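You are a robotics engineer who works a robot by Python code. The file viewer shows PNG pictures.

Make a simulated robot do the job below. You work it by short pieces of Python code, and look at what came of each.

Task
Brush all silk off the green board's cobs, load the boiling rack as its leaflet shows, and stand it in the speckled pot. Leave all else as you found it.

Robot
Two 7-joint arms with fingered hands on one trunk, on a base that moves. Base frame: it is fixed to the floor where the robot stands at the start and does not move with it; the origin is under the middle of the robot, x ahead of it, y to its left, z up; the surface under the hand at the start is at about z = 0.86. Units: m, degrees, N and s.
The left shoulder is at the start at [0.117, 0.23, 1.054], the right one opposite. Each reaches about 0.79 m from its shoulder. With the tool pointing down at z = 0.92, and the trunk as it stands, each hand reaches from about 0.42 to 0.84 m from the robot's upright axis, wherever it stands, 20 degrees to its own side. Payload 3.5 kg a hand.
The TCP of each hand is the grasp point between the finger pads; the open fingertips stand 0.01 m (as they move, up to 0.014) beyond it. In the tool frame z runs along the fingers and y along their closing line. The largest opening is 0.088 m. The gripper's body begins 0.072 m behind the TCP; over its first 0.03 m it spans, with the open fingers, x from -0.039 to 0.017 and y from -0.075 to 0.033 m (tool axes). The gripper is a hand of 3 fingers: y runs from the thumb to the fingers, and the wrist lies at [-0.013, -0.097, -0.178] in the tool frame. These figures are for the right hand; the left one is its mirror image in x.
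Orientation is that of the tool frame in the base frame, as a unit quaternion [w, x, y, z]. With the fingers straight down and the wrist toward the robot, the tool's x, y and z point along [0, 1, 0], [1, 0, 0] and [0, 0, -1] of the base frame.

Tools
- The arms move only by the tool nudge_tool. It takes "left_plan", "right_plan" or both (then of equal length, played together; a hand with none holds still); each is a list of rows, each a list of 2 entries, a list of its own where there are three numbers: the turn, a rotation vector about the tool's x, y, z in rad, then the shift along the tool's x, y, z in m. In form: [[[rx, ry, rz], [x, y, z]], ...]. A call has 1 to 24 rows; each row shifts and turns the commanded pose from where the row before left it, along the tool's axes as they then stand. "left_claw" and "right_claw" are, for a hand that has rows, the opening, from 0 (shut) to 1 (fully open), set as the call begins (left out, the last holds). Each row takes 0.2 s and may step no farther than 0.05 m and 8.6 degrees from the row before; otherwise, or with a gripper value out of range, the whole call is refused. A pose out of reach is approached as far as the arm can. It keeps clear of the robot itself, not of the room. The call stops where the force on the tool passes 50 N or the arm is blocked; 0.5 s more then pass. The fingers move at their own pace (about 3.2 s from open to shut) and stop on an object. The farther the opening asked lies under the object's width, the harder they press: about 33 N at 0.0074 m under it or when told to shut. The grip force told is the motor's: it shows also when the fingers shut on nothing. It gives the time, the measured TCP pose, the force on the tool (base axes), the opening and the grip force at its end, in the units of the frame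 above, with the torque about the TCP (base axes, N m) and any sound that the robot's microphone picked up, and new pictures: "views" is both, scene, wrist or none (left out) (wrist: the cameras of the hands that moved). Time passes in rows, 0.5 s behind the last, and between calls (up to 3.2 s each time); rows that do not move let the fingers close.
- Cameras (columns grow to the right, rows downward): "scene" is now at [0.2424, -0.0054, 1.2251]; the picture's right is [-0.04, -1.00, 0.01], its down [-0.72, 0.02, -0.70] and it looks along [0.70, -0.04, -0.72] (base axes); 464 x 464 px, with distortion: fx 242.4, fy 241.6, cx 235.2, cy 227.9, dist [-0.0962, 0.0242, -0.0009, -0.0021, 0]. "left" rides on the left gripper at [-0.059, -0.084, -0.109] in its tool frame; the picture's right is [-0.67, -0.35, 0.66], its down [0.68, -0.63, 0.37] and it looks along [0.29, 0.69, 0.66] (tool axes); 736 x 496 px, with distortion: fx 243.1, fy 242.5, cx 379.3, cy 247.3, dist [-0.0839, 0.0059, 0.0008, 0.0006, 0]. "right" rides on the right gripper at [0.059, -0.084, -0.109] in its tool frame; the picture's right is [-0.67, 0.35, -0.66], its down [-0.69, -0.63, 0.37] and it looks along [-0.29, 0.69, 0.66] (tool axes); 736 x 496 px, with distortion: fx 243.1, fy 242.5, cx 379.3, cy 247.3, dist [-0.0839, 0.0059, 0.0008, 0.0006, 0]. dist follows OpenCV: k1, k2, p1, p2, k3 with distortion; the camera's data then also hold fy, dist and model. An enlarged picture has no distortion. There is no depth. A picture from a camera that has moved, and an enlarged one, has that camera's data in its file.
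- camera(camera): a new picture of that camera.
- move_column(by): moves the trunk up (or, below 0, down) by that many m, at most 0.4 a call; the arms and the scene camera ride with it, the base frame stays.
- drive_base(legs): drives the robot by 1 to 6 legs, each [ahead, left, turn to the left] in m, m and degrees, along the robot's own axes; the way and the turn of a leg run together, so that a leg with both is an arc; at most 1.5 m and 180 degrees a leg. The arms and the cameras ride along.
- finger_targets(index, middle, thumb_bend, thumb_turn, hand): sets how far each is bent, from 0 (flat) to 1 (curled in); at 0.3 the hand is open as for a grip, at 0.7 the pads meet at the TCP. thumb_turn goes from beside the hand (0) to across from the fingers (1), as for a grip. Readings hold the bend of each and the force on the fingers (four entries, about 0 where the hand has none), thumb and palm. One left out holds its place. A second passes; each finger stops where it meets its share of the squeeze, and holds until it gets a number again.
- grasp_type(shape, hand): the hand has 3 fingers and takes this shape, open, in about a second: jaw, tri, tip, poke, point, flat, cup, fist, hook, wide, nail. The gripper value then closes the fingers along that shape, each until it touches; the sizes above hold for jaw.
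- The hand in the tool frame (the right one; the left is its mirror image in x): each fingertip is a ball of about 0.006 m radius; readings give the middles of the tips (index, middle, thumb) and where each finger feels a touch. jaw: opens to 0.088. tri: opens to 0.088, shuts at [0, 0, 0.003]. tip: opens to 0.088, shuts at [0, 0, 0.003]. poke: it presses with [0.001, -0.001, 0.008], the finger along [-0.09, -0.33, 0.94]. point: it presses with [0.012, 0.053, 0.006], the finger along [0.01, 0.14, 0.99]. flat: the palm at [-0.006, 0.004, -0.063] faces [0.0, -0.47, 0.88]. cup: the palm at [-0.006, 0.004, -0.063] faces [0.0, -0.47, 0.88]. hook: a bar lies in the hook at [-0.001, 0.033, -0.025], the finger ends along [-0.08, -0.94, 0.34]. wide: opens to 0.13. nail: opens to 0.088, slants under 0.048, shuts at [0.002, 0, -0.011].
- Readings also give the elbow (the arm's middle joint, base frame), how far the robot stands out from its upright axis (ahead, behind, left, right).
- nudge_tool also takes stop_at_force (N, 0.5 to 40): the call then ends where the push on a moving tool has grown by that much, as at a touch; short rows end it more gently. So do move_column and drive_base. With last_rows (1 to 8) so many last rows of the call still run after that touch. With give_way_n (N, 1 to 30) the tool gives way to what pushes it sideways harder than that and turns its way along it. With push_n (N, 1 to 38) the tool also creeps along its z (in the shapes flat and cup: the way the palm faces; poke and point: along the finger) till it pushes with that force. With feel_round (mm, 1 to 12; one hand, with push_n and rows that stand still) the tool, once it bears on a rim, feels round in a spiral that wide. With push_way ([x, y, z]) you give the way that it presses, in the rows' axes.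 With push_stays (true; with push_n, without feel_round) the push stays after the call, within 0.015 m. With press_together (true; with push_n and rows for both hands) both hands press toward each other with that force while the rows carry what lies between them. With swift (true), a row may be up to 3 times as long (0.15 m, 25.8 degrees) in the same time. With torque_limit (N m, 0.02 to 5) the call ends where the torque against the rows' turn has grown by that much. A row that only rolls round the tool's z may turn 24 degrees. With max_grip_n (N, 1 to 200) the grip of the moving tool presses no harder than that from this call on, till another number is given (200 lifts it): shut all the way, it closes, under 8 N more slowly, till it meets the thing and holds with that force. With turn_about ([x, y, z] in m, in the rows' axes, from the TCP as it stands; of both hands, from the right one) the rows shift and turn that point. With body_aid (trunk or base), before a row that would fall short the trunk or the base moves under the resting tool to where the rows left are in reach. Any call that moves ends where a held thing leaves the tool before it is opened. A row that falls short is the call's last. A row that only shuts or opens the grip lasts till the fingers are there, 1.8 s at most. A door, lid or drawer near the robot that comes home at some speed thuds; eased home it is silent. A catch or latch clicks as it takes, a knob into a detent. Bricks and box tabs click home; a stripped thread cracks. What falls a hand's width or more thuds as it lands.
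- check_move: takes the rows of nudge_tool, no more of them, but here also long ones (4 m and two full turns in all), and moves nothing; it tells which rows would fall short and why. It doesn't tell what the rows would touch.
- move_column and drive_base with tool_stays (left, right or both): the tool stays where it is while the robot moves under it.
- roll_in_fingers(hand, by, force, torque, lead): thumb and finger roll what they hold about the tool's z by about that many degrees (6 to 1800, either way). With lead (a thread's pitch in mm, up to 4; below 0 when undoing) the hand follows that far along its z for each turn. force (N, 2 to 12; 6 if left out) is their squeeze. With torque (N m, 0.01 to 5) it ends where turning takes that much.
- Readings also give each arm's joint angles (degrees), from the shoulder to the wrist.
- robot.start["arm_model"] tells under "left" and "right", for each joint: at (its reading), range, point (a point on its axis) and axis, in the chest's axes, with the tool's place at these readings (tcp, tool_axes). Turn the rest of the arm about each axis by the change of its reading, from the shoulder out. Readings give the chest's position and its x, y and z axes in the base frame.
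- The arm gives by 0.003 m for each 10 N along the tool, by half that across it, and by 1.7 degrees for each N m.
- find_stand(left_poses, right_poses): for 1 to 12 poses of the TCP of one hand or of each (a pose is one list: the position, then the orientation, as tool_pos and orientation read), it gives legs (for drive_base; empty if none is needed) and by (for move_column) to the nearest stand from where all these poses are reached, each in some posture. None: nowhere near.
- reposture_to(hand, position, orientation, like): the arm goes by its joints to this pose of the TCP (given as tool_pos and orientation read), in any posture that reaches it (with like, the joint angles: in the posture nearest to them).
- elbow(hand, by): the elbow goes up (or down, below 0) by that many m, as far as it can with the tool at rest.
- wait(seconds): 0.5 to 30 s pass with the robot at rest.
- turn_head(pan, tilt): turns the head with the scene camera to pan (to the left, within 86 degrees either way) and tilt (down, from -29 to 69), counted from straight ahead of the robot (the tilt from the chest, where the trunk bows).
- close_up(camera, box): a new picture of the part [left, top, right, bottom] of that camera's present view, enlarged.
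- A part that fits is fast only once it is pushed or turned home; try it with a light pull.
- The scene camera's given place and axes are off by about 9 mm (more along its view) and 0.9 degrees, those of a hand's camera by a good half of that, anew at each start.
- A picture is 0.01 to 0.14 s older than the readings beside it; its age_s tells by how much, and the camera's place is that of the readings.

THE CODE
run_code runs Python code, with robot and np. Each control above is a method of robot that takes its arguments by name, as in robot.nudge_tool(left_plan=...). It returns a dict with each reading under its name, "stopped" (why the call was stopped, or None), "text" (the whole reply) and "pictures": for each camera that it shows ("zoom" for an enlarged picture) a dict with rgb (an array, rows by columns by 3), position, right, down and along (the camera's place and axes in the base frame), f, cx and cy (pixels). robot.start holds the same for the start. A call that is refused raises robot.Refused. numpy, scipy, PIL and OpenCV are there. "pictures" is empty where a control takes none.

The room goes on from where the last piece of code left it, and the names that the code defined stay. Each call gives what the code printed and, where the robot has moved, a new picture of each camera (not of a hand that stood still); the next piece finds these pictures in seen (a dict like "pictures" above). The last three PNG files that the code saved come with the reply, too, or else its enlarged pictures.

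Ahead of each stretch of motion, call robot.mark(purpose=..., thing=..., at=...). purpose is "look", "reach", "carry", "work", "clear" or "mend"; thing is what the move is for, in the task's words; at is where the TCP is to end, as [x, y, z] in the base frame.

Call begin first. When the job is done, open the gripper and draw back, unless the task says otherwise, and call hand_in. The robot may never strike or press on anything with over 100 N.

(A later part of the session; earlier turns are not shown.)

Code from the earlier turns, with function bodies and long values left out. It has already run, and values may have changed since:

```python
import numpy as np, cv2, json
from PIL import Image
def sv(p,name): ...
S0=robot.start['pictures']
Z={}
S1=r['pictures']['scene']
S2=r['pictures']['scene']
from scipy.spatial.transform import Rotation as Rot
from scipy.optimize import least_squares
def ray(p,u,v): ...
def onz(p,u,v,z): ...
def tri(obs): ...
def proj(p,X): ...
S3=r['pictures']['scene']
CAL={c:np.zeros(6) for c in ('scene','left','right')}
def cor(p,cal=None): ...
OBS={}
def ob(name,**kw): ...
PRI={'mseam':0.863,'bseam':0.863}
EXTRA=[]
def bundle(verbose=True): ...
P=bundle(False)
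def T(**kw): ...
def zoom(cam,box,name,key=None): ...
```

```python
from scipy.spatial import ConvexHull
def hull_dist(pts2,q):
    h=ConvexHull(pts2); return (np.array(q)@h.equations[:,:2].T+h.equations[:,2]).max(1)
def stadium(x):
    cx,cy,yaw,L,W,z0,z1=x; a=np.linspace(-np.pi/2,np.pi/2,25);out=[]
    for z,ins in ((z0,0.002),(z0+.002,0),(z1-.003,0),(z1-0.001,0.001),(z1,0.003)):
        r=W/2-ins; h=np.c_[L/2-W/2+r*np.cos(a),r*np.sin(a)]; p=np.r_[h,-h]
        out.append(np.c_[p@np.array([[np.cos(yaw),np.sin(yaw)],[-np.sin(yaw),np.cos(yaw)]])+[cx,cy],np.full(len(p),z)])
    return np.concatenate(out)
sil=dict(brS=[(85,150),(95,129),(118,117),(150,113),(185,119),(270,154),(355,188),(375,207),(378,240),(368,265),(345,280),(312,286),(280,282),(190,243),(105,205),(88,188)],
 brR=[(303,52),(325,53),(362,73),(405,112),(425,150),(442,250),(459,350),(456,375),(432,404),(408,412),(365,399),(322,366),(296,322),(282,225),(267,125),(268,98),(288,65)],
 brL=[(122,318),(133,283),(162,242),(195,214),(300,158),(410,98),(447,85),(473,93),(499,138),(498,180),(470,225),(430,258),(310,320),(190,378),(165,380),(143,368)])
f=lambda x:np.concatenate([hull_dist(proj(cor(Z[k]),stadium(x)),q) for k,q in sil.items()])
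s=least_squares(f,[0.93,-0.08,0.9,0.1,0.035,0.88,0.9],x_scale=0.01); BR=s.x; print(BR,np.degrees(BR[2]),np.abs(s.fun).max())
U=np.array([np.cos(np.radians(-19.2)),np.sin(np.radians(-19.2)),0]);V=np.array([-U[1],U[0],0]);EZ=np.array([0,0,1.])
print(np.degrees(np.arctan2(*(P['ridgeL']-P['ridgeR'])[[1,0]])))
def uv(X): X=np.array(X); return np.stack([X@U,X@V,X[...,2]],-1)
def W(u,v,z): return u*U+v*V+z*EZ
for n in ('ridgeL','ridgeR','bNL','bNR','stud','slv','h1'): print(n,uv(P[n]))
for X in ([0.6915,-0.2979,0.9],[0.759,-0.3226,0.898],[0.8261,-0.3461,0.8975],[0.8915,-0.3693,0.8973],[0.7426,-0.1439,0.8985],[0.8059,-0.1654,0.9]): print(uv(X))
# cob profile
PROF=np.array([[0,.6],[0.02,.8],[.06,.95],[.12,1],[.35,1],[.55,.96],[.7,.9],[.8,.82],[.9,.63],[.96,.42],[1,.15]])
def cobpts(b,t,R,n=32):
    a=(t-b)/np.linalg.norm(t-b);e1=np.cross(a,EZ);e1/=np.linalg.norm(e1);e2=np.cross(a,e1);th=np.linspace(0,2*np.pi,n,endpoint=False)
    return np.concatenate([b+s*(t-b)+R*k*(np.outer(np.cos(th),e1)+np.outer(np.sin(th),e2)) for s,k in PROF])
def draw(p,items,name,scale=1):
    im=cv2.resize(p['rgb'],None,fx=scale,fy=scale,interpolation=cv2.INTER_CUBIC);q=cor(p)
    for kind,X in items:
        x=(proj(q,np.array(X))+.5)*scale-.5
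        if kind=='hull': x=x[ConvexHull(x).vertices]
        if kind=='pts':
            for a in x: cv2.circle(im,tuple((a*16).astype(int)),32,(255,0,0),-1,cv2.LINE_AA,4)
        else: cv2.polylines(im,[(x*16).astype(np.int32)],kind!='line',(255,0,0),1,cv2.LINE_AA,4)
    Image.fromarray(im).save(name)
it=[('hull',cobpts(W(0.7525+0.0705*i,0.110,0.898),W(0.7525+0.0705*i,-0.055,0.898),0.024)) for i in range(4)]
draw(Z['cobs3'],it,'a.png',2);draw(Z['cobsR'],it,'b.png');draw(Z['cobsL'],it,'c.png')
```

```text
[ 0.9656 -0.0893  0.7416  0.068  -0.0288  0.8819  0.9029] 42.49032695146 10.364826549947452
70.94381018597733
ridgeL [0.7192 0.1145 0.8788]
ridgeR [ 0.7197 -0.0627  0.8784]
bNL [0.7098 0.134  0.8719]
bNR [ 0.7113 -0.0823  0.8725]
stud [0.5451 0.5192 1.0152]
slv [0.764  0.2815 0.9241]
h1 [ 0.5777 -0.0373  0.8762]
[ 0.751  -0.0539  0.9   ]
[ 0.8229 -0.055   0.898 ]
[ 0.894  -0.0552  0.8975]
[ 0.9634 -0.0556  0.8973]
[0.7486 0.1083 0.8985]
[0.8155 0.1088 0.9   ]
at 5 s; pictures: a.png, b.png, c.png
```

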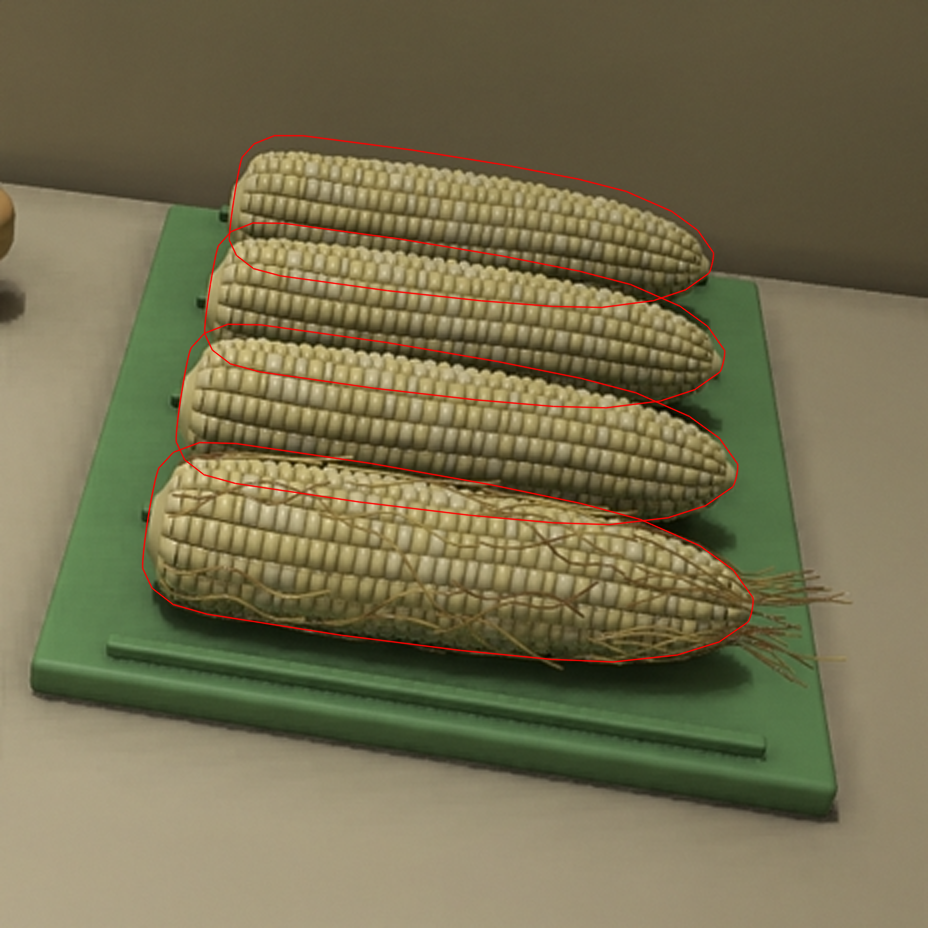

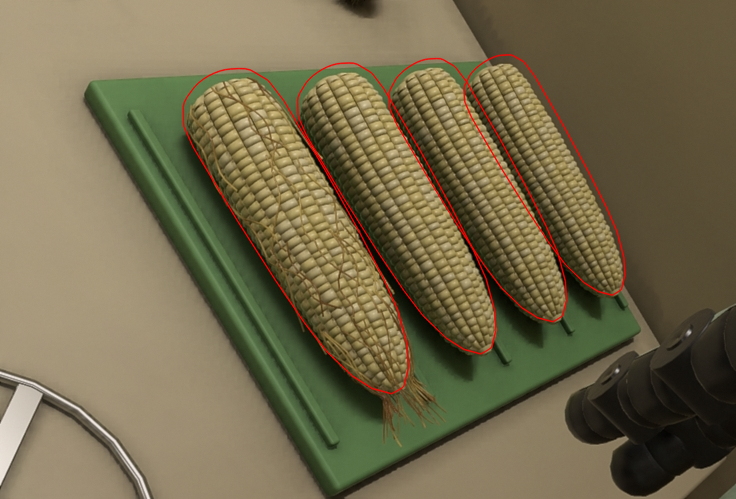

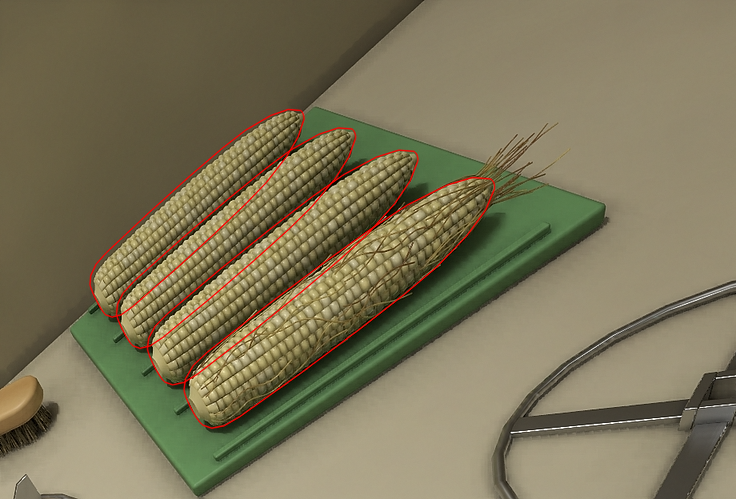

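```python
s=least_squares(f,[0.965,-0.089,0.74,0.11,0.035,0.882,0.903],x_scale=0.01,bounds=([0,-1,0,.05,.02,.86,.88],[2,1,2,.2,.06,.9,.93])); BR=s.x; print(BR,np.degrees(BR[2]),np.abs(s.fun).max(),uv([*BR[:2],0]))
silc=dict(cobs3=np.array([(146,548),(160,490),(185,463),(230,457),(300,462),(400,474),(500,488),(600,510),(680,545),(730,575),(750,605),(735,632),(690,652),(620,660),(500,654),(400,644),(300,633),(200,617),(160,595)])/2,
 cobsR=[(188,115),(205,90),(232,79),(262,86),(295,130),(330,190),(368,265),(398,320),(411,365),(400,392),(365,385),(325,345),(280,275),(235,205),(200,150)],
 cobsL=[(189,395),(192,378),(222,350),(280,303),(350,252),(410,208),(465,178),(490,185),(478,220),(430,268),(360,323),(290,378),(230,420),(208,424)])
def fc(x): return np.concatenate([hull_dist(proj(cor(Z[k]),cobpts(W(*x[:3]),W(*x[3:6]),x[6])),q) for k,q in silc.items()])
s=least_squares(fc,[.7525,.11,.897,.7525,-.055,.897,.022],x_scale=0.01);print(s.x,np.abs(s.fun).max())
AM=robot.start['arm_model']
def q2R(q): return Rot.from_quat([q[1],q[2],q[3],q[0]]).as_matrix()
def R2q(R): x=Rot.from_matrix(R).as_quat(); return [float(x[3]),*map(float,x[:3])]
def rot(a,deg): a=np.array(a,float); return Rot.from_rotvec(a/np.linalg.norm(a)*np.radians(deg)).as_matrix()
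AMn={h:{k:np.array(v,float) for k,v in AM[h].items()} for h in AM}
def rodr(a,t):
    K=np.array([[0,-a[2],a[1]],[a[2],0,-a[0]],[-a[1],a[0],0]]);return np.eye(3)+np.sin(t)*K+(1-np.cos(t))*K@K
def fk(h,q,full=False):
    m=AMn[h];R=np.eye(3);t=np.zeros(3);pts=[];axs=[]
    for i in range(7):
        a=m['axis'][i]/np.linalg.norm(m['axis'][i]);p=m['point'][i];pts.append(R@p+t);axs.append(R@a)
        Ri=rodr(a,np.radians(q[i]-m['at'][i]));t=R@(p-Ri@p)+t;R=R@Ri
    p=R@m['tcp']+t;Rt=R@m['tool_axes'].T
    return (p,Rt,np.array(pts),np.array(axs)) if full else (p,Rt)
def chest(r): return np.array(r['chest position']),np.array(r['chest axes']).T
def ik(h,p,R,ch,q0,mar=3,it=120):
    cp,cR=ch;pc=cR.T@(p-cp);Rc=cR.T@R;q=np.array(q0,float);lo,hi=AMn[h]['range'].T
    for k in range(it):
        a,Ra,pts,axs=fk(h,q,True);e=np.r_[pc-a,0.2*Rot.from_matrix(Rc@Ra.T).as_rotvec()]
        if np.linalg.norm(e)<3e-4:break
        J=np.r_[np.cross(axs,a-pts).T,0.2*axs.T]
        for _ in range(2):
            dq=np.degrees(J.T@np.linalg.solve(J@J.T+1e-4*np.eye(6),e))
            bad=((q<=lo+mar)&(dq<0))|((q>=hi-mar)&(dq>0))
            if not bad.any():break
            J[:,bad]=0
        dq*=min(1,15/max(1e-9,np.abs(dq).max()));q=np.clip(q+dq,lo+mar,hi-mar)
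    return q,np.linalg.norm(e),pts@cR.T+cp
st=robot.start
for h in('left','right'):
    p,R=fk(h,st[h+'_joint angles']);cp,cR=chest(st);print(cR@p+cp,R2q(cR@R))
def chest_at(u,v,head,dz=0):
    Rz=rot(EZ,head);return W(u,v,0)+Rz@np.array([0.056,0,1.038+dz]),Rz@chest(st)[1]
def Rdown(yaw): return rot(EZ,yaw)@np.array([[0,1,0],[1,0,0],[0,0,-1.]])
print(uv([0.5982,0.4854,0]),uv([.3368,-.3286,0]),uv(onz(cor(S0['scene']),381,156,.862)),uv(onz(cor(S0['scene']),440,345,.862)),uv(onz(cor(S0['scene']),292,400,0)),uv(onz(cor(S0['scene']),88,333,0)),onz(cor(S0['scene']),230,453,0.25))
```

```text
[ 0.9671 -0.0895  0.7378  0.1114  0.0447  0.8836  0.9009] 42.27318944397991 4.65455887138566 [0.9427 0.2335 0.    ]
[ 0.7557  0.1083  0.8933  0.7559 -0.0562  0.8953  0.0223] 4.292442537138811
[0.4374 0.1388 1.1206] [0.001281067217502798, 0.7070023147605055, 0.7072097523125142, 0.000672327408373915]
[ 0.4682 -0.3021  1.1215] [0.00041250348771030274, 0.7069449159972799, 0.7072679650275577, 0.0008609484589275832]
[0.4053 0.6551 0.    ] [ 0.4261 -0.1996  0.    ] [ 1.045  -0.1932  0.862 ] [ 0.4278 -0.2052  0.862 ] [ 0.4647 -0.1418  0.    ] [ 0.4466  0.8895 -0.    ] [ 0.2291 -0.0106  0.25  ]
at 5 s; pictures: none, as the robot has not moved
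```

```python
TY=-19.2
def pose(p,R): return [*map(float,p),*R2q(R)]
Rhold=rot(U,-45)@Rdown(TY)   # left hand leans to the left
print(Rhold[:,2]@V,Rhold[:,2])
RP=[(np.array([.967,-.0895,.893]),Rdown(-47.7)),(np.array([.967,-.0895,.96]),Rdown(-47.7))]
for a in(-50,0,40):
    for v in(0.07,-0.08):
        Q=rot(V,a);RP.append((W(.7555,v,.895)+Q@EZ*0.054,Q@Rdown(TY)))
LP=[(W(.7555,.085,.897),rot(V,a)@Rhold) for a in(-30,0,50)]
LP+=[(W(.7555,.03,.897),Rdown(TY)),(W(.967,.03,.897),rot(V,-15)@Rdown(TY))]
RC=np.array([.6855,.311,0])
LP+=[(RC+EZ*.90+rot(EZ,-36.4)@[s*.036,0,0],Rdown(-36.4)) for s in(1,-1)]
LP+=[(RC+EZ*.96+rot(EZ,53.6)@[s*.036,0,0],Rdown(53.6)) for s in(1,-1)]
LP+=[(RC+EZ*1.1,Rdown(-36.4))]
r=robot.find_stand(right_poses=[pose(*p) for p in RP],left_poses=[pose(*p) for p in LP[:3]]);print(r['text'])
r=robot.find_stand(right_poses=[pose(*p) for p in RP],left_poses=[pose(*p) for p in LP]);print(r['text'])
r=robot.find_stand(left_poses=[pose(*p) for p in LP]);print(r['text'])
import itertools,time
t0=time.time()
for u,v,hd in itertools.product((.18,.22,.26),(.12,.18,.24),(-25,-15,-5)):
    ch=chest_at(u,v,hd)
    a=[ik('right',p,R,ch,st['right_joint angles']) for p,R in RP];b=[ik('left',p,R,ch,st['left_joint angles']) for p,R in LP]
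    print(u,v,hd,' '.join('%3d'%x[0][3] if x[1]<1e-3 else '  X' for x in a),'|',' '.join('%3d'%x[0][3] if x[1]<1e-3 else '  X' for x in b))
print(time.time()-t0)
```

```text
-0.7071067811865476 [-0.2325 -0.6678 -0.7071]
legs: None
by: None
legs: None
by: None
legs: [[0.15, -0.075, 0.0], [0.0, 0.0, -30.0]]
by: 0.0
0.18 0.12 -25   X   X   X   X  96 106   X   X | 122 115  82  91  17 136   X 141   X 119
0.18 0.12 -15   X   X   X   X 108 116   X   X | 111 103  65  76   X 133 139 136   X 117
0.18 0.12 -5   X   X   X   X 119 124  72   X | 100  90  41  59   X 126 135 128 135 113
0.18 0.18 -25   X   X   X   X 102 106   X   X | 116 109  75  77   X   X   X   X   X 127
0.18 0.18 -15   X   X   X   X 113 115   X   X | 104  96  57  60   X 139   X   X   X 125
0.18 0.18 -5  34  26   X   X 123 122  77   X |  92  83  20  35   X 133 140 130 134 119
0.18 0.24 -25   X   X   X   X 105 103   X   X | 107 100  66  59   X   X   X   X   X 133
0.18 0.24 -15   X   X   X   X 116 112   X   X |  95  87  42  32   X   X   X   X   X 129
0.18 0.24 -5  53  49   X   X 124 118   X   X |  83  72   X   X   X 137   X 130   X 124
0.22 0.12 -25   X   X   X   X 106 116   X   X | 130 124  94  99  50   X   X   X   X 123
0.22 0.12 -15   X   X   X   X 117 125  70   X | 120 113  80  86   X 139   X 141   X 122
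0.22 0.12 -5  34  28   X   X 127 133  85   X | 109 101  62  72   X 134 140 136   X 118
0.22 0.18 -25   X   X   X   X 111 116   X   X | 123 117  88  86  17   X   X   X   X 131
0.22 0.18 -15  19   X   X   X 122 124  76   X | 113 106  72  71   X   X   X   X   X 129
0.22 0.18 -5  56  53   X   X 131 131  89   X | 102  94  52  54   X 140   X 138   X 125
0.22 0.24 -25   X   X   X   X 115 113   X   X | 115 109  79  69   X   X   X   X   X 137
0.22 0.24 -15  48  44   X   X 125 121   X   X | 104  97  61  50   X   X   X   X   X 135
0.22 0.24 -5  69  66   X   X 133 126  91   X |  92  84  35   X   X   X   X   X   X 130
0.26 0.12 -25   X   X   X   X 114 125  68   X | 136 132 104 107  66   X   X   X   X   X
0.26 0.12 -15  11   X   X   X 125 134  84  92 | 128 122  92  95  43   X   X   X   X 126
0.26 0.12 -5  55  52   X   X 134 141  96 102 | 118 111  77  83   X 139   X   X   X 123
0.26 0.18 -25   X   X   X   X 120 125  74   X | 130 125  99  94  48   X   X   X   X   X
0.26 0.18 -15  50  46   X   X 130 133  89   X | 121 115  85  81   X   X   X   X   X 133
0.26 0.18 -5  71  68   X   X 139 139 100   X | 110 103  69  67   X   X   X   X   X 130
0.26 0.24 -25  41  36   X   X 124 122  79   X | 121 116  90  78   X   X   X   X   X   X
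0.26 0.24 -15  65  62   X   X 133 129  92   X | 111 105  75  62   X   X   X   X   X 139
0.26 0.24 -5  82  79   X   X 141 134 102   X | 101  94  57  43   X   X   X   X   X 135
8.671583890914917
at 5 s; pictures: scene
```

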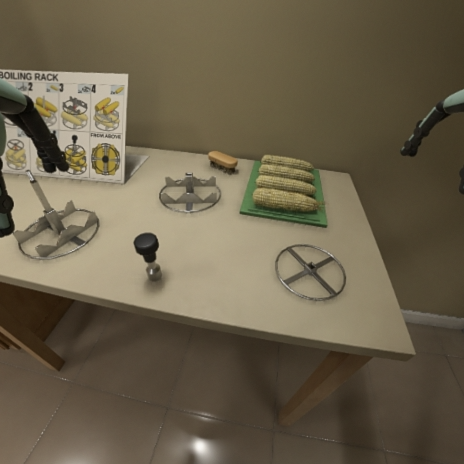

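```python
robot.mark(purpose='look',thing='room between trunk and table',at=list(st['right_tool_pos']))
r=robot.turn_head(pan=0,tilt=62)
S4=r['pictures']['scene'];S4['cam']='scene'
print({k:v for k,v in S4.items() if k!='rgb'})
```

```text
{'position': array([ 0.1976, -0.0007,  1.1853]), 'right': array([-0.0008, -1.    , -0.0003]), 'down': array([-0.9805,  0.0009, -0.1967]), 'along': array([ 0.1967,  0.0001, -0.9805]), 'f': 242.4, 'cx': 235.2, 'cy': 227.9, 'fy': 241.6, 'dist': array([-0.0962,  0.0242, -0.0009, -0.0021,  0.    ]), 'model': 'radial', 'age_s': 0.04, 'cam': 'scene'}
at 6 s; pictures: scene
```

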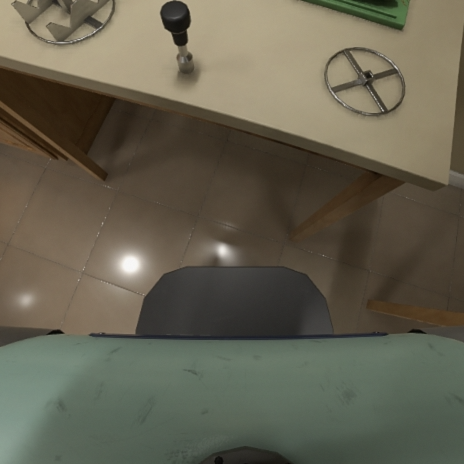

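```python
zoom('scene',[140,0,220,80],'a.png','knob4');
print(uv(onz(cor(S4),200,112,.862)),uv(onz(cor(S4),445,186,.862)))
def Ry(a): return rot([0,1,0],a)
def Rx(a): return rot([1,0,0],a)
def Rz(a): return rot([0,0,1],a)
for u,v,hd in itertools.product((.17,),(.14,.18,.22),(-19,-12,-5)):
    ch=chest_at(u,v,hd);out=[]
    for lean in(0,20,30):
        q,e,_=ik('right',np.array([.967,-.0895,.893]),Rdown(-47.7)@Ry(lean),ch,st['right_joint angles']);out.append('%3d'%q[3] if e<1e-3 else '  X')
    def rng(h,fn):
        res=[]
        for sg in(-1,1):
            q=st[h+'_joint angles'];last=None
            for a in range(0,91,5):
                ok=True
                for p,R in fn(sg*a):
                    q,e,_=ik(h,p,R,ch,q);ok&=e<1e-3
                if not ok:break
                last=sg*a
            res.append(last)
        return res
    a=rng('right',lambda a:[(W(.7555,vv,.895)+rot(V,a)@EZ*.054,rot(V,a)@Rdown(TY)@Ry(20)) for vv in(-.07,.08)])
    b=rng('left',lambda a:[(W(.7555,.085,.92),rot(V,a)@Rhold)])
    print(u,v,hd,out,a,b)
```

```text
[0.4071 0.1999 0.862 ] [ 0.4225 -0.2009  0.862 ]
0.17 0.14 -19 ['  X', '  X', '  X'] [-15, 30] [-90, 80]
0.17 0.14 -12 ['  X', ' 23', ' 45'] [-15, 35] [-90, 65]
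0.17 0.14 -5 ['  X', ' 50', ' 62'] [-15, 35] [-90, 50]
0.17 0.18 -19 ['  X', '  X', ' 34'] [-20, 25] [-90, 75]
0.17 0.18 -12 ['  X', ' 42', ' 55'] [-20, 30] [-90, 60]
0.17 0.18 -5 [' 23', ' 60', ' 69'] [-20, 30] [-85, 45]
0.17 0.22 -19 ['  X', ' 29', ' 46'] [-20, 20] [-90, 65]
0.17 0.22 -12 ['  X', ' 52', ' 62'] [-20, 20] [-90, 50]
0.17 0.22 -5 [' 42', ' 67', ' 74'] [-20, 20] [-85, 40]
at 6 s; pictures: a.png
```

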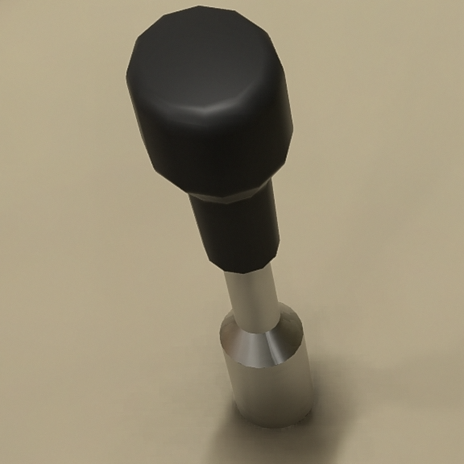

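```python
from scipy.spatial.transform import Slerp
from scipy.ndimage import gaussian_filter1d
ST=dict(r)
def upd(r):
    for k,v in r.items():
        if k not in('pictures',): ST[k]=v
    for k,p in r.get('pictures',{}).items(): p['cam']=k
    return r
def cur(h): return np.array(ST[h+'_tool_pos'],float),q2R(ST[h+'_orientation'])
def show(r,hs=('left','right')):
    print('t',r['t'],'stopped',r['stopped'],'base',r['robot x, y, heading'],'chest',r['chest position'])
    for h in hs: print(' ',h,'pos',r[h+'_tool_pos'],'uv',uv(r[h+'_tool_pos']),'F',r[h+'_contact_force'],'T',r[h+'_torque'],'gap',r[h+'_finger_gap'],'grip',r[h+'_grasp_force'],'ff',r[h+'_finger forces'],'q',r[h+'_joint angles'])
    known=('t:','left_','right_','trunk travel','robot x','stands out','chest ','head pan')
    for l in r['text'].split('\n'):
        if not l.startswith(known) or 'touch' in l or 'mean' in l: print('  >',l)
def leg_to(xy,head,frm=None):
    x,y,h=frm if frm is not None else ST['robot x, y, heading'];d=rot(EZ,-h)[:2,:2]@(np.array(xy[:2])-[x,y]);t=np.radians(head-h)
    if abs(t)>1e-4: d=np.linalg.solve(np.array([[np.sin(t),-(1-np.cos(t))],[1-np.cos(t),np.sin(t)]])/t,d)
    return [float(d[0]),float(d[1]),float(head-h)]
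def ang(A,B): return np.degrees(np.linalg.norm(Rot.from_matrix(A.T@B).as_rotvec()))
def path(wps,step=0.035,dstep=6.5,n=None,smooth=0.5,ease=True):
    "poses through the waypoints (the first is the start), corners rounded, eased at both ends"
    c=np.r_[0,np.cumsum([max(np.linalg.norm(b[0]-a[0])/step,ang(a[1],b[1])/dstep,1e-6) for a,b in zip(wps,wps[1:])])]
    s=np.linspace(0,c[-1],600);Pp=np.stack([np.interp(s,c,[w[0][i] for w in wps]) for i in range(3)],1)
    Q=Slerp(c,Rot.from_matrix([w[1] for w in wps]))(s).as_quat()
    for i in range(1,len(Q)):
        if Q[i]@Q[i-1]<0:Q[i]*=-1
    A=np.c_[Pp,Q]
    if smooth and len(wps)>2:
        B=np.r_[2*A[0]-A[:0:-1],A,2*A[-1]-A[-2::-1]];A=gaussian_filter1d(B,smooth/c[-1]*599,axis=0)[599:1199]
    if n is None: n=int(np.ceil(c[-1]+(2.2 if ease and c[-1]>1 else 0)))
    w=np.ones(n)
    if ease: i=np.arange(n);w=np.minimum(1,np.minimum((i+1)/2.5,(n-i)/3.5))
    t=np.cumsum(w)/w.sum()*c[-1];A=np.stack([np.interp(t,s,A[:,i]) for i in range(7)],1)
    return [(a[:3],Rot.from_quat(a[3:]).as_matrix()) for a in A]
def rows(start,poses):
    p,R=start;out=[]
    for p2,R2 in poses:
        out.append([Rot.from_matrix(R.T@R2).as_rotvec().tolist(),(R.T@(p2-p)).tolist()]);p,R=p2,R2
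    return out
ZR=[[0,0,0],[0,0,0]]
CMD={}
def start_of(h):
    p,R=cur(h)
    if h in CMD and np.linalg.norm(CMD[h][0]-p)<0.006 and ang(CMD[h][1],R)<2: return CMD[h]
    return p,R
def plan(left=None,right=None,hold=0,**pk):
    w={h:[start_of(h)]+list(x) for h,x in(('left',left),('right',right)) if x is not None}
    if pk.get('n') is None: pk['n']=min(24-hold,max(len(path(x,**pk)) for x in w.values()))
    ps={h:path(x,**pk) for h,x in w.items()}
    return {h+'_plan':rows(w[h][0],ps[h])+[ZR]*hold for h in w},ps
def go(left=None,right=None,hold=0,pk={},check=False,quiet=False,**kw):
    pl,ps=plan(left,right,hold,**pk)
    if check: print(len(list(pl.values())[0]),'rows:',robot.check_move(**pl)['text']);return ps
    r=upd(robot.nudge_tool(**pl,**kw))
    for h in ps:
        if r['stopped'] or 'push_n' in kw or 'give_way_n' in kw: CMD.pop(h,None)
        else: CMD[h]=ps[h][-1]
        if not quiet or r['stopped']: print(h,'err mm',(cur(h)[0]-ps[h][-1][0])*1000,'deg %.2f'%ang(cur(h)[1],ps[h][-1][1]))
    if not quiet or r['stopped']: show(r,list(ps))
    return r
BP=np.array([.967,-.0895,.893]);RB=Rdown(-47.7)@Ry(20)
robot.mark(purpose='reach',thing='brush',at=BP.tolist())
upd(robot.turn_head(pan=-10,tilt=28))
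r=upd(robot.drive_base(legs=[leg_to(W(.165,.16,0),-12)]));show(r)
```

```text
t 9.9 stopped None base [0.2038, 0.0976, -11.8] chest [0.2618, 0.0845, 1.0378]
  left pos [0.6623, 0.142, 1.1174] uv [0.5788 0.3519 1.1174] F [-0.1, 0.2, -0.7] T [-0.01, 0.0, -0.03] gap 0.0876 grip 0.0 ff [0.0, 0.0, 0.1, 0.0, 0.0, 0.1] q [134.3, 75.2, -65.6, 121.1, 138.7, -119.8, 118.1]
  right pos [0.6016, -0.2965, 1.1183] uv [ 0.6656 -0.0822  1.1183] F [-0.6, 0.2, 0.6] T [0.0, 0.01, -0.01] gap 0.0876 grip 0.1 ff [0.1, 0.0, 0.1, 0.0, 0.0, 0.0] q [105.0, 97.4, -42.2, 114.5, -122.5, 116.5, -172.5]
at 10 s; pictures: scene, right, left
```

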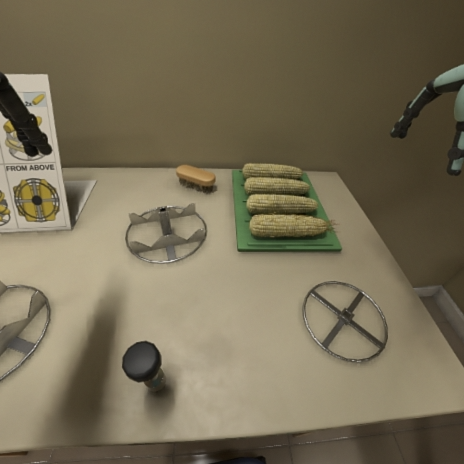

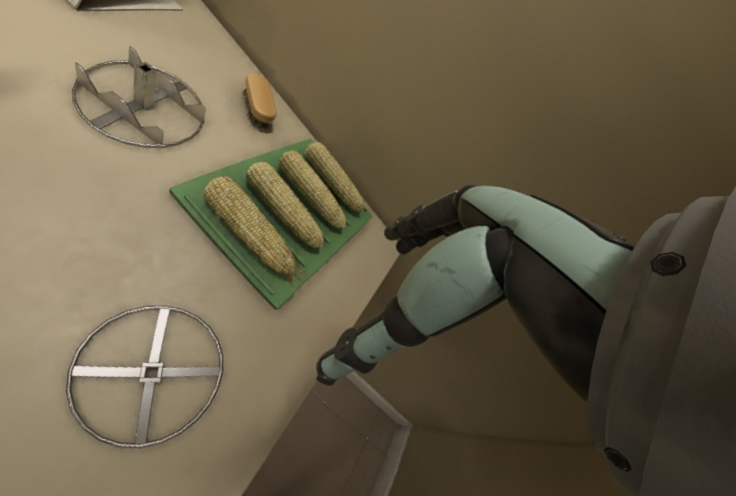

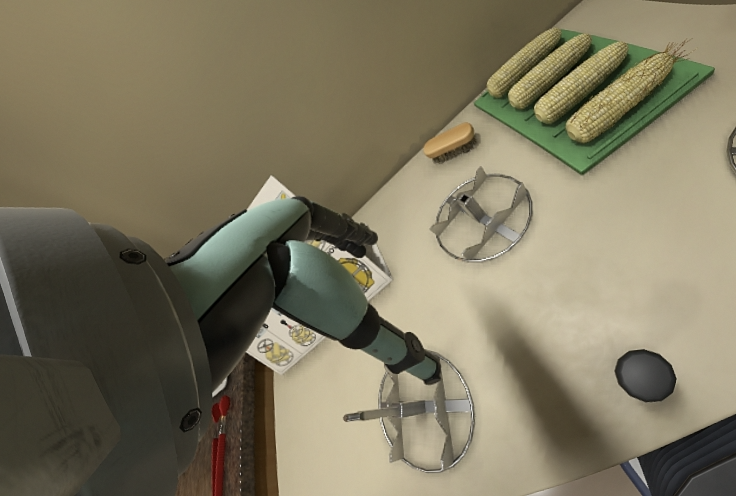

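```python
A5={k:dict(v,cam=k) for k,v in seen.items()}
zoom('scene',[120,187,212,279],'a.png','mid5S');zoom('right',[55,40,225,155],'b.png','mid5R');zoom('left',[405,160,565,270],'c.png','mid5L')
for k in('mid5S','mid5R','mid5L'): print(k,{n:proj(cor(Z[k]),P[n])[0].round().tolist() for n in('slv','mV1','mV2','mNL','mNR','mFL','mFR','mseam')})
```

```text
mid5S {'slv': [221.0, 117.0], 'mV1': [161.0, 305.0], 'mV2': [343.0, 269.0], 'mNL': [54.0, 281.0], 'mNR': [424.0, 211.0], 'mFL': [47.0, 138.0], 'mFR': [380.0, 86.0], 'mseam': [270.0, 374.0]}
mid5R {'slv': [447.0, 203.0], 'mV1': [266.0, 262.0], 'mV2': [459.0, 397.0], 'mNL': [135.0, 128.0], 'mNR': [541.0, 419.0], 'mFL': [369.0, 111.0], 'mFR': [674.0, 360.0], 'mseam': [264.0, 373.0]}
mid5L {'slv': [260.0, 190.0], 'mV1': [336.0, 382.0], 'mV2': [471.0, 228.0], 'mNL': [248.0, 430.0], 'mNR': [521.0, 113.0], 'mFL': [108.0, 323.0], 'mFR': [335.0, 48.0], 'mseam': [505.0, 368.0]}
at 10 s; pictures: a.png, b.png, c.png
```

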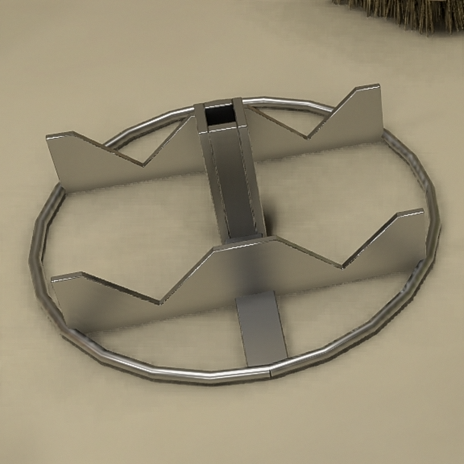

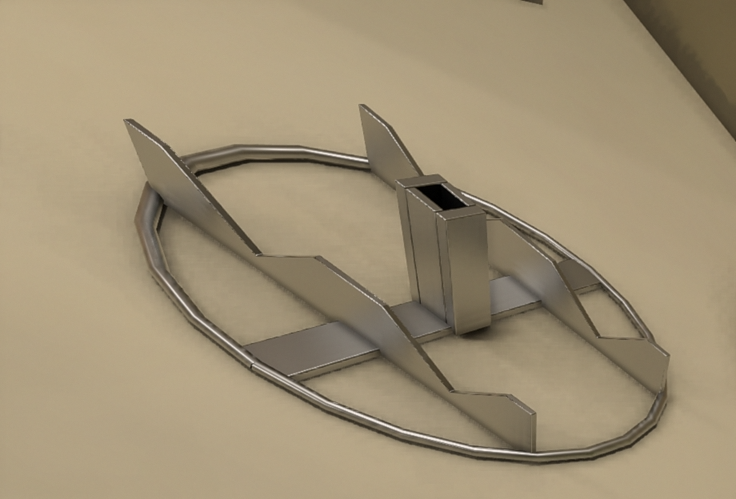

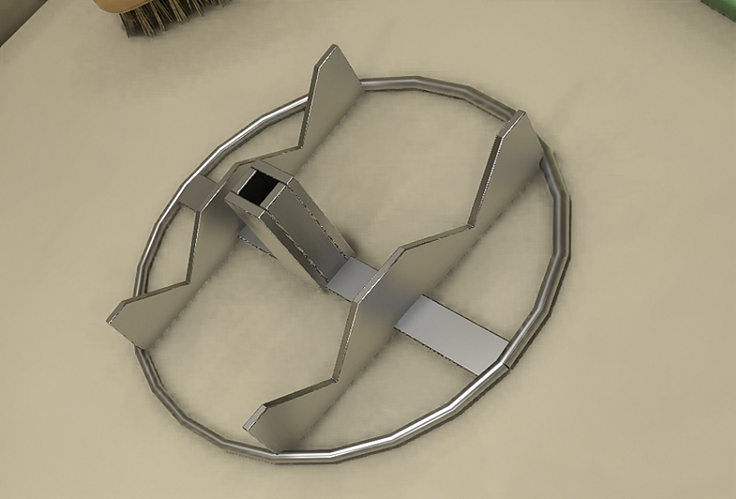

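```python
zoom('left',[320,350,510,478],'d.png','base5L');zoom('right',[105,342,195,402],'e.png','top5R');zoom('scene',[322,292,370,340],'f.png','top5S')
for k in('top5S','top5R'): print(k,{n:proj(cor(Z[k]),P[n])[0].round().tolist() for n in('h1','h2','h3','h4')})
print({n:proj(cor(Z['base5L']),P[n])[0].round().tolist() for n in('stud','bV1','bV3','bNLc','bFLc','bseam')})
```

```text
top5S {'h1': [220.0, 157.0], 'h2': [311.0, 224.0], 'h3': [265.0, 293.0], 'h4': [171.0, 221.0]}
top5R {'h1': [521.0, 166.0], 'h2': [487.0, 284.0], 'h3': [332.0, 304.0], 'h4': [376.0, 177.0]}
{'stud': [119.0, 231.0], 'bV1': [469.0, 306.0], 'bV3': [296.0, 286.0], 'bNLc': [450.0, 433.0], 'bFLc': [267.0, 399.0], 'bseam': [550.0, 193.0]}
at 10 s; pictures: d.png, e.png, f.png
```

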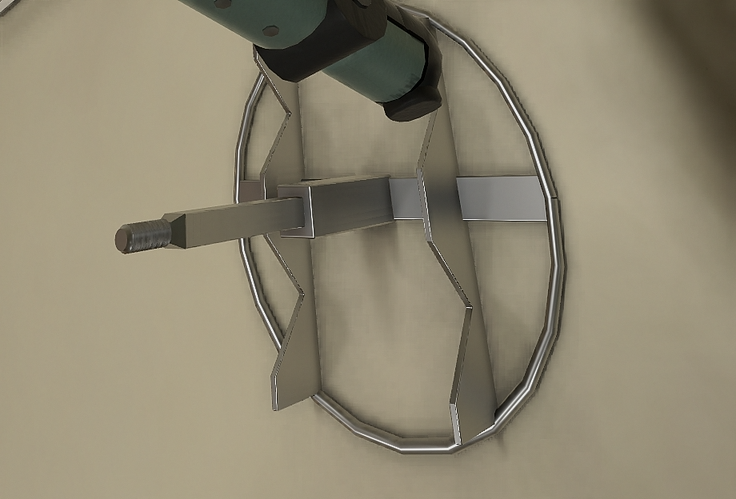

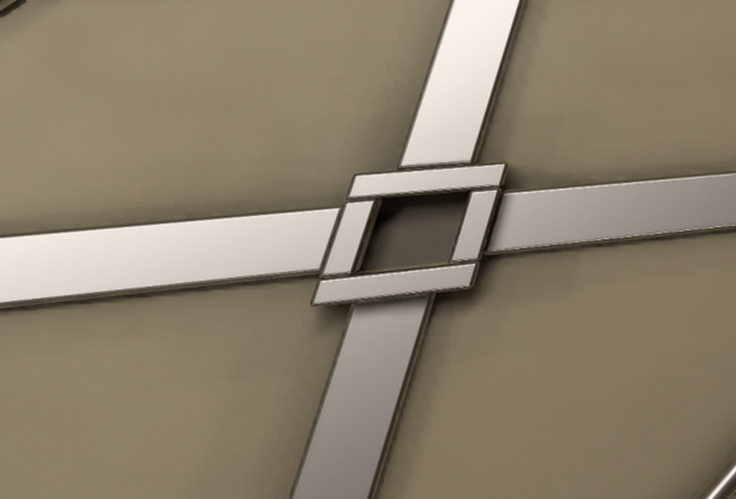

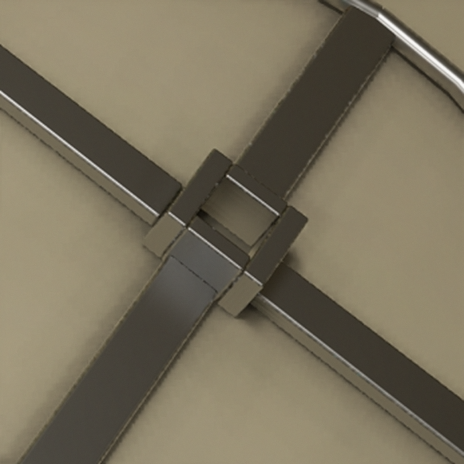

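```python
zoom('scene',[232,150,347,265],'g.png','cobs5S');zoom('right',[165,135,385,310],'h.png','cobs5R');zoom('left',[475,15,720,180],'i.png','cobs5L')
zoom('scene',[170,155,222,207],None,'br5S');zoom('right',[215,68,310,132],None,'br5R');zoom('left',[410,115,490,170],None,'br5L');zoom('scene',[112,330,182,400],None,'knob5S');zoom('left',[595,340,700,412],None,'knob5L');
```

```text
at 10 s; pictures: g.png, h.png, i.png
```

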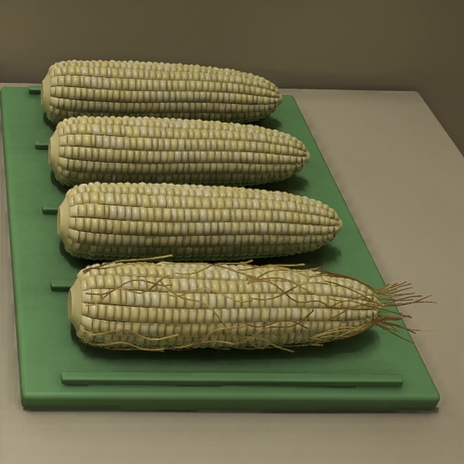

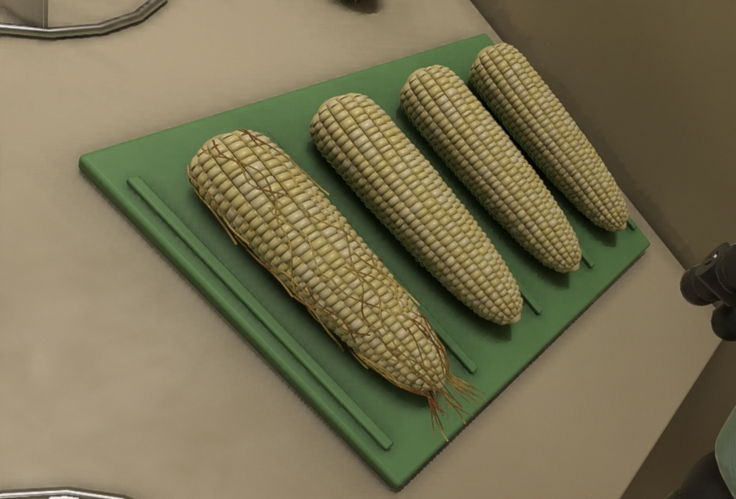

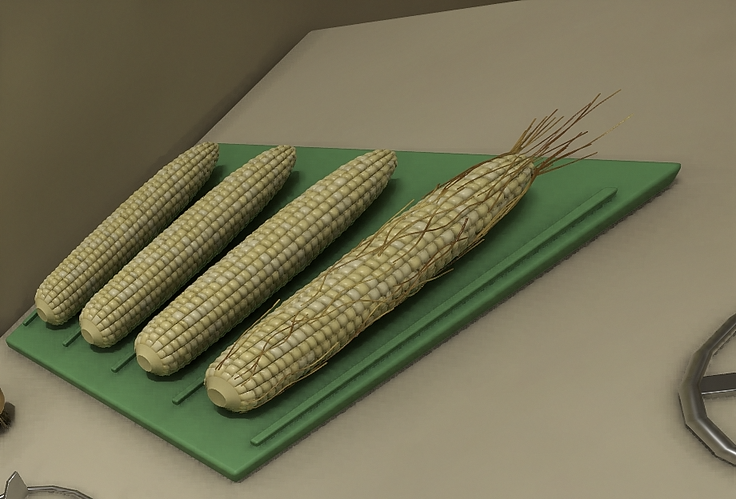

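```python
ob('slv',mid5S=(220,115),mid5R=(441,196),mid5L=(258,187))
ob('mV1',mid5S=(160,304),mid5R=(259,254),mid5L=(335,380))
ob('mV2',mid5S=(342,267),mid5R=(453,391),mid5L=(470,227))
ob('mNL',mid5S=(52,279),mid5R=(126,120),mid5L=(245,428))
ob('mNR',mid5S=(423,210),mid5R=(535,414),mid5L=(522,112))
ob('mFL',mid5S=(46,136),mid5R=(361,104),mid5L=(108,321))
ob('mFR',mid5S=(380,85),mid5R=(668,355),mid5L=(335,45))
ob('mseam',mid5S=(270,372),mid5R=(251,364),mid5L=(505,366))
ob('mV3',mid5S=(143,165),mid5L=(188,283),midS=(138,248))
ob('mV4',mid5S=(306,138),mid5R=(600,336),mid5L=(300,148),midS=(266,251),midR=(417,317))
ob('h1',top5S=(215,148),top5R=(507,163));ob('h2',top5S=(309,218),top5R=(472,288));ob('h3',top5S=(263,285),top5R=(311,305));ob('h4',top5S=(168,212),top5R=(354,175))
ob('stud',base5L=(122,239));ob('bV1',base5L=(469,307));ob('bV3',base5L=(301,294));ob('bNLc',base5L=(458,444));ob('bFLc',base5L=(274,410));ob('bseam',base5L=(551,198))
ob('bV4',base5L=(289,113),baseS=(263,259),base3=(252,235))
ob('ridgeL',cobs5S=(62,375),cobs5R=(134,178),cobs5L=(251,441));ob('ridgeR',cobs5S=(402,378),cobs5R=(388,444),cobs5L=(613,189))
P=bundle()
s=least_squares(f,BR,x_scale=0.01);print(s.x)
s=least_squares(fc,[.7525,.11,.897,.7525,-.055,.897,.022],x_scale=0.01);print(s.x)
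for k,n in(('br5S','a.png'),('br5R','b.png'),('br5L','c.png')): draw(Z[k],[('hull',stadium(least_squares(f,BR,x_scale=0.01).x))],n)
```

```text
scene [-5.7706  1.372  -5.7273] [ 0.6202  0.5523 -0.3911]
left [-2.8562  1.6176 -4.575 ] [-0.0775 -0.3359 -0.395 ]
right [0.4789 7.2817 4.3868] [ 0.58   -0.177  -0.5206]
slv [0.8157 0.0176 0.9259] [0.6264 0.1942 0.9392 0.1541 0.3623 0.6139]
mV1 [0.7753 0.0554 0.8712] [0.204  0.1412 0.7404 0.3282 0.2828 0.4695]
mV2 [ 0.7726 -0.0163  0.8708] [0.5153 0.1826 0.617  0.0704 0.1673 0.0936]
mNL [0.7768 0.0896 0.8952] [0.1833 0.1404 0.1626 0.2108 0.6777 0.5195]
mNR [ 0.7712 -0.0512  0.8943] [0.1181 0.3879 0.2436 0.2828 0.1269]
mFL [0.8606 0.0858 0.8954] [0.3137 0.4138 0.5792 0.3017 0.5229 0.6585]
mFR [ 0.8546 -0.0548  0.895 ] [0.2638 0.6105 0.5012 0.3151 0.6552 0.5445]
mseam [0.7317 0.0215 0.8666] [0.5624 0.5423 0.0932 0.7275 0.2768]
h1 [ 0.5364 -0.2248  0.8745] [0.3426 0.2285 0.2264 0.5171 0.2939 0.2849]
h2 [ 0.5197 -0.2318  0.8748] [0.492  0.386  0.5314 0.8748 0.3494 0.4606]
h3 [ 0.5125 -0.2149  0.8744] [0.3183 0.9215 0.8749 0.3482 0.4526 0.1456]
h4 [ 0.5293 -0.2079  0.874 ] [0.2279 0.8246 0.4928 0.3017 0.5986 0.4875]
ridgeL [ 0.7203 -0.1263  0.8785] [0.0806 1.013  0.6951 0.2134 0.9287 1.3441]
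ridgeR [ 0.6611 -0.2935  0.8798] [0.4388 0.5163 0.5124 0.2939 1.1975 0.6363]
bNL [ 0.7174 -0.1046  0.8718] [0.6245 1.0589 1.6279]
bNR [ 0.6472 -0.31    0.8727] [0.2627 0.283  0.4927]
stud [0.6809 0.3111 1.0189] [0.0906 0.6439 0.5551 0.1492]
bV1 [0.6287 0.2979 0.8698] [0.2552 0.166  0.2862 0.2223]
bV3 [0.6769 0.3661 0.8707] [0.1277 0.4363 0.3001 0.1461]
bNLc [0.6001 0.3178 0.894 ] [0.3644 0.4585 0.1332 0.3741]
bFLc [0.6484 0.3858 0.895 ] [0.2725 0.6557 0.4919 0.3123]
bseam [0.6342 0.243  0.8645] [0.6458 0.3755 0.7789 0.6714]
mV3 [0.8593 0.0514 0.8714] [0.0814 0.1232 0.1998]
mV4 [ 0.8566 -0.0202  0.871 ] [0.4973 0.3149 0.1323 0.4284 0.302 ]
bV4 [0.7354 0.3248 0.8706] [0.3566 0.4578 0.1794]
cost 44.90791903496931 266
[ 0.9683 -0.0857  0.7372  0.1119  0.0445  0.8864  0.9039]
[ 0.7576  0.1113  0.8937  0.7572 -0.0536  0.8963  0.0224]
at 10 s; pictures: a.png, b.png, c.png
```

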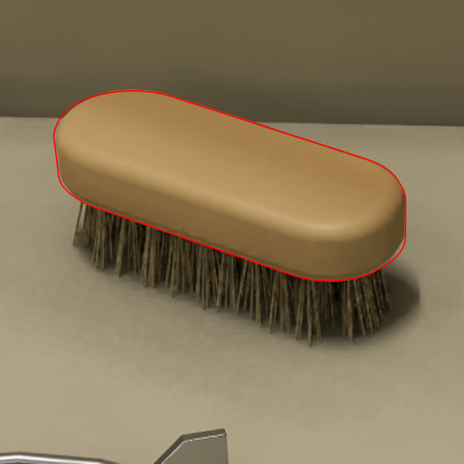

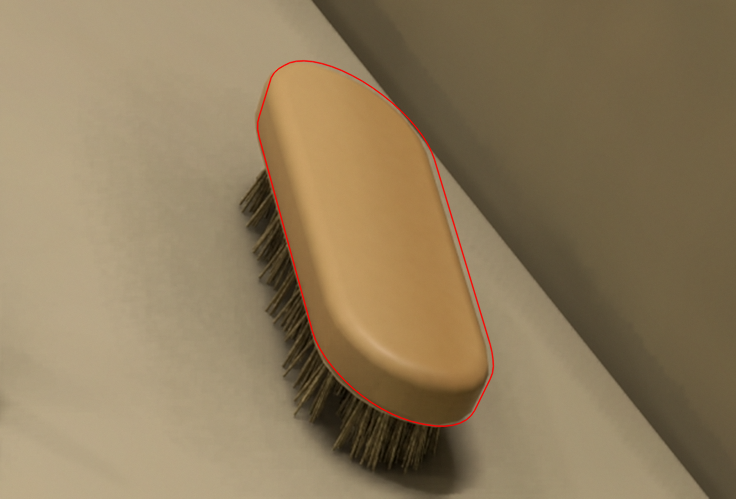

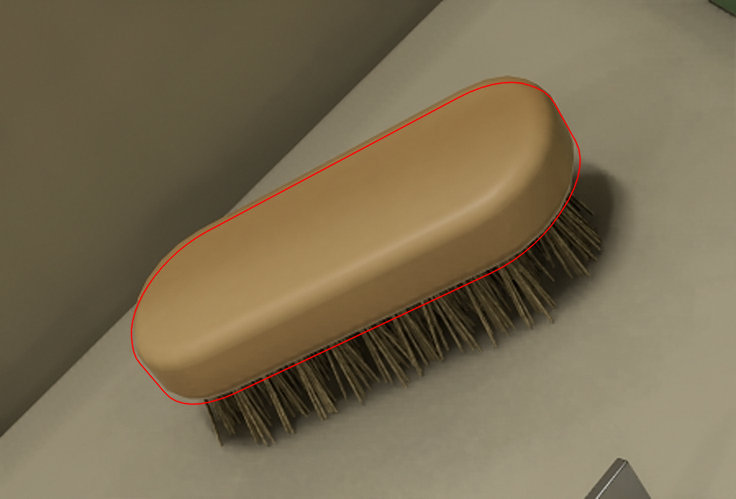

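```python
BP=np.array([.967,-.087,.895]);RB=Rdown(-47.7)@Ry(18)
w=[(np.array([.86,-.15,1.03]),Rdown(-38)@Ry(13)),(BP+EZ*.045,RB)]
go(right=w+[(BP,RB)],check=True)
print(RB[:,2])
```

```text
17 rows: every row is in reach
right fingertips at the last pose, as now bent (base frame): [[1.005, -0.119, 0.896], [0.996, -0.128, 0.891], [0.934, -0.049, 0.896]]
[ 0.2286  0.208  -0.9511]
at 10 s; pictures: scene
```

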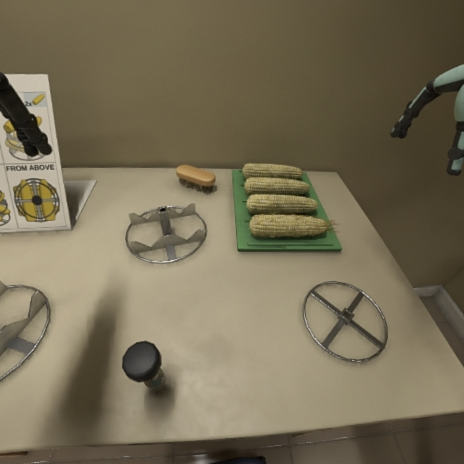

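```python
robot.mark(purpose='reach',thing='brush',at=BP.tolist())
r=go(right=w,right_claw=0.8)
def around(cam,X,half,name,key=None,items=None,scale=1):
    p=robot.camera(camera=cam)['pictures'][cam];p['cam']=cam
    c=proj(cor(p),np.array(X))[0];H,Wd=p['rgb'].shape[:2];hx=half*Wd/H
    c=np.clip(c,[hx,half],[Wd-hx,H-half])
    z=zoom(cam,[c[0]-hx,c[1]-half,c[0]+hx,c[1]+half],name,key)
    if items: draw(z,items,name,scale)
    return z
def tips(h): p,R=cur(h); return p+np.array(ST[h+'_fingertips'])@R.T
BRm=[.967,-.087,.737,.11,.04,.885,.903]
it=[('hull',stadium(BRm)),('pts',tips('right'))]
around('right',BP+EZ*.02,90,'a.png','br6R',it);around('scene',BP+EZ*.02,40,'b.png','br6S',it);
```

```text
right err mm [ 2.9  1.6 -1. ] deg 0.14
t 13.7 stopped None base [0.2036, 0.0976, -11.8] chest [0.2613, 0.0859, 1.0373]
  right pos [0.9699, -0.0854, 0.939] uv [0.944  0.2383 0.939 ] F [0.0, 0.2, 0.2] T [-0.03, 0.01, -0.03] gap 0.0709 grip 0.0 ff [0.0, 0.0, 0.1, 0.1, 0.0, 0.1] q [116.1, 8.5, -72.0, 10.7, -138.4, 77.0, -128.4]
  > right joints allow a turn about the tool's z of: [0.0, 0.0]
at 14 s; pictures: scene, right, a.png, b.png
```

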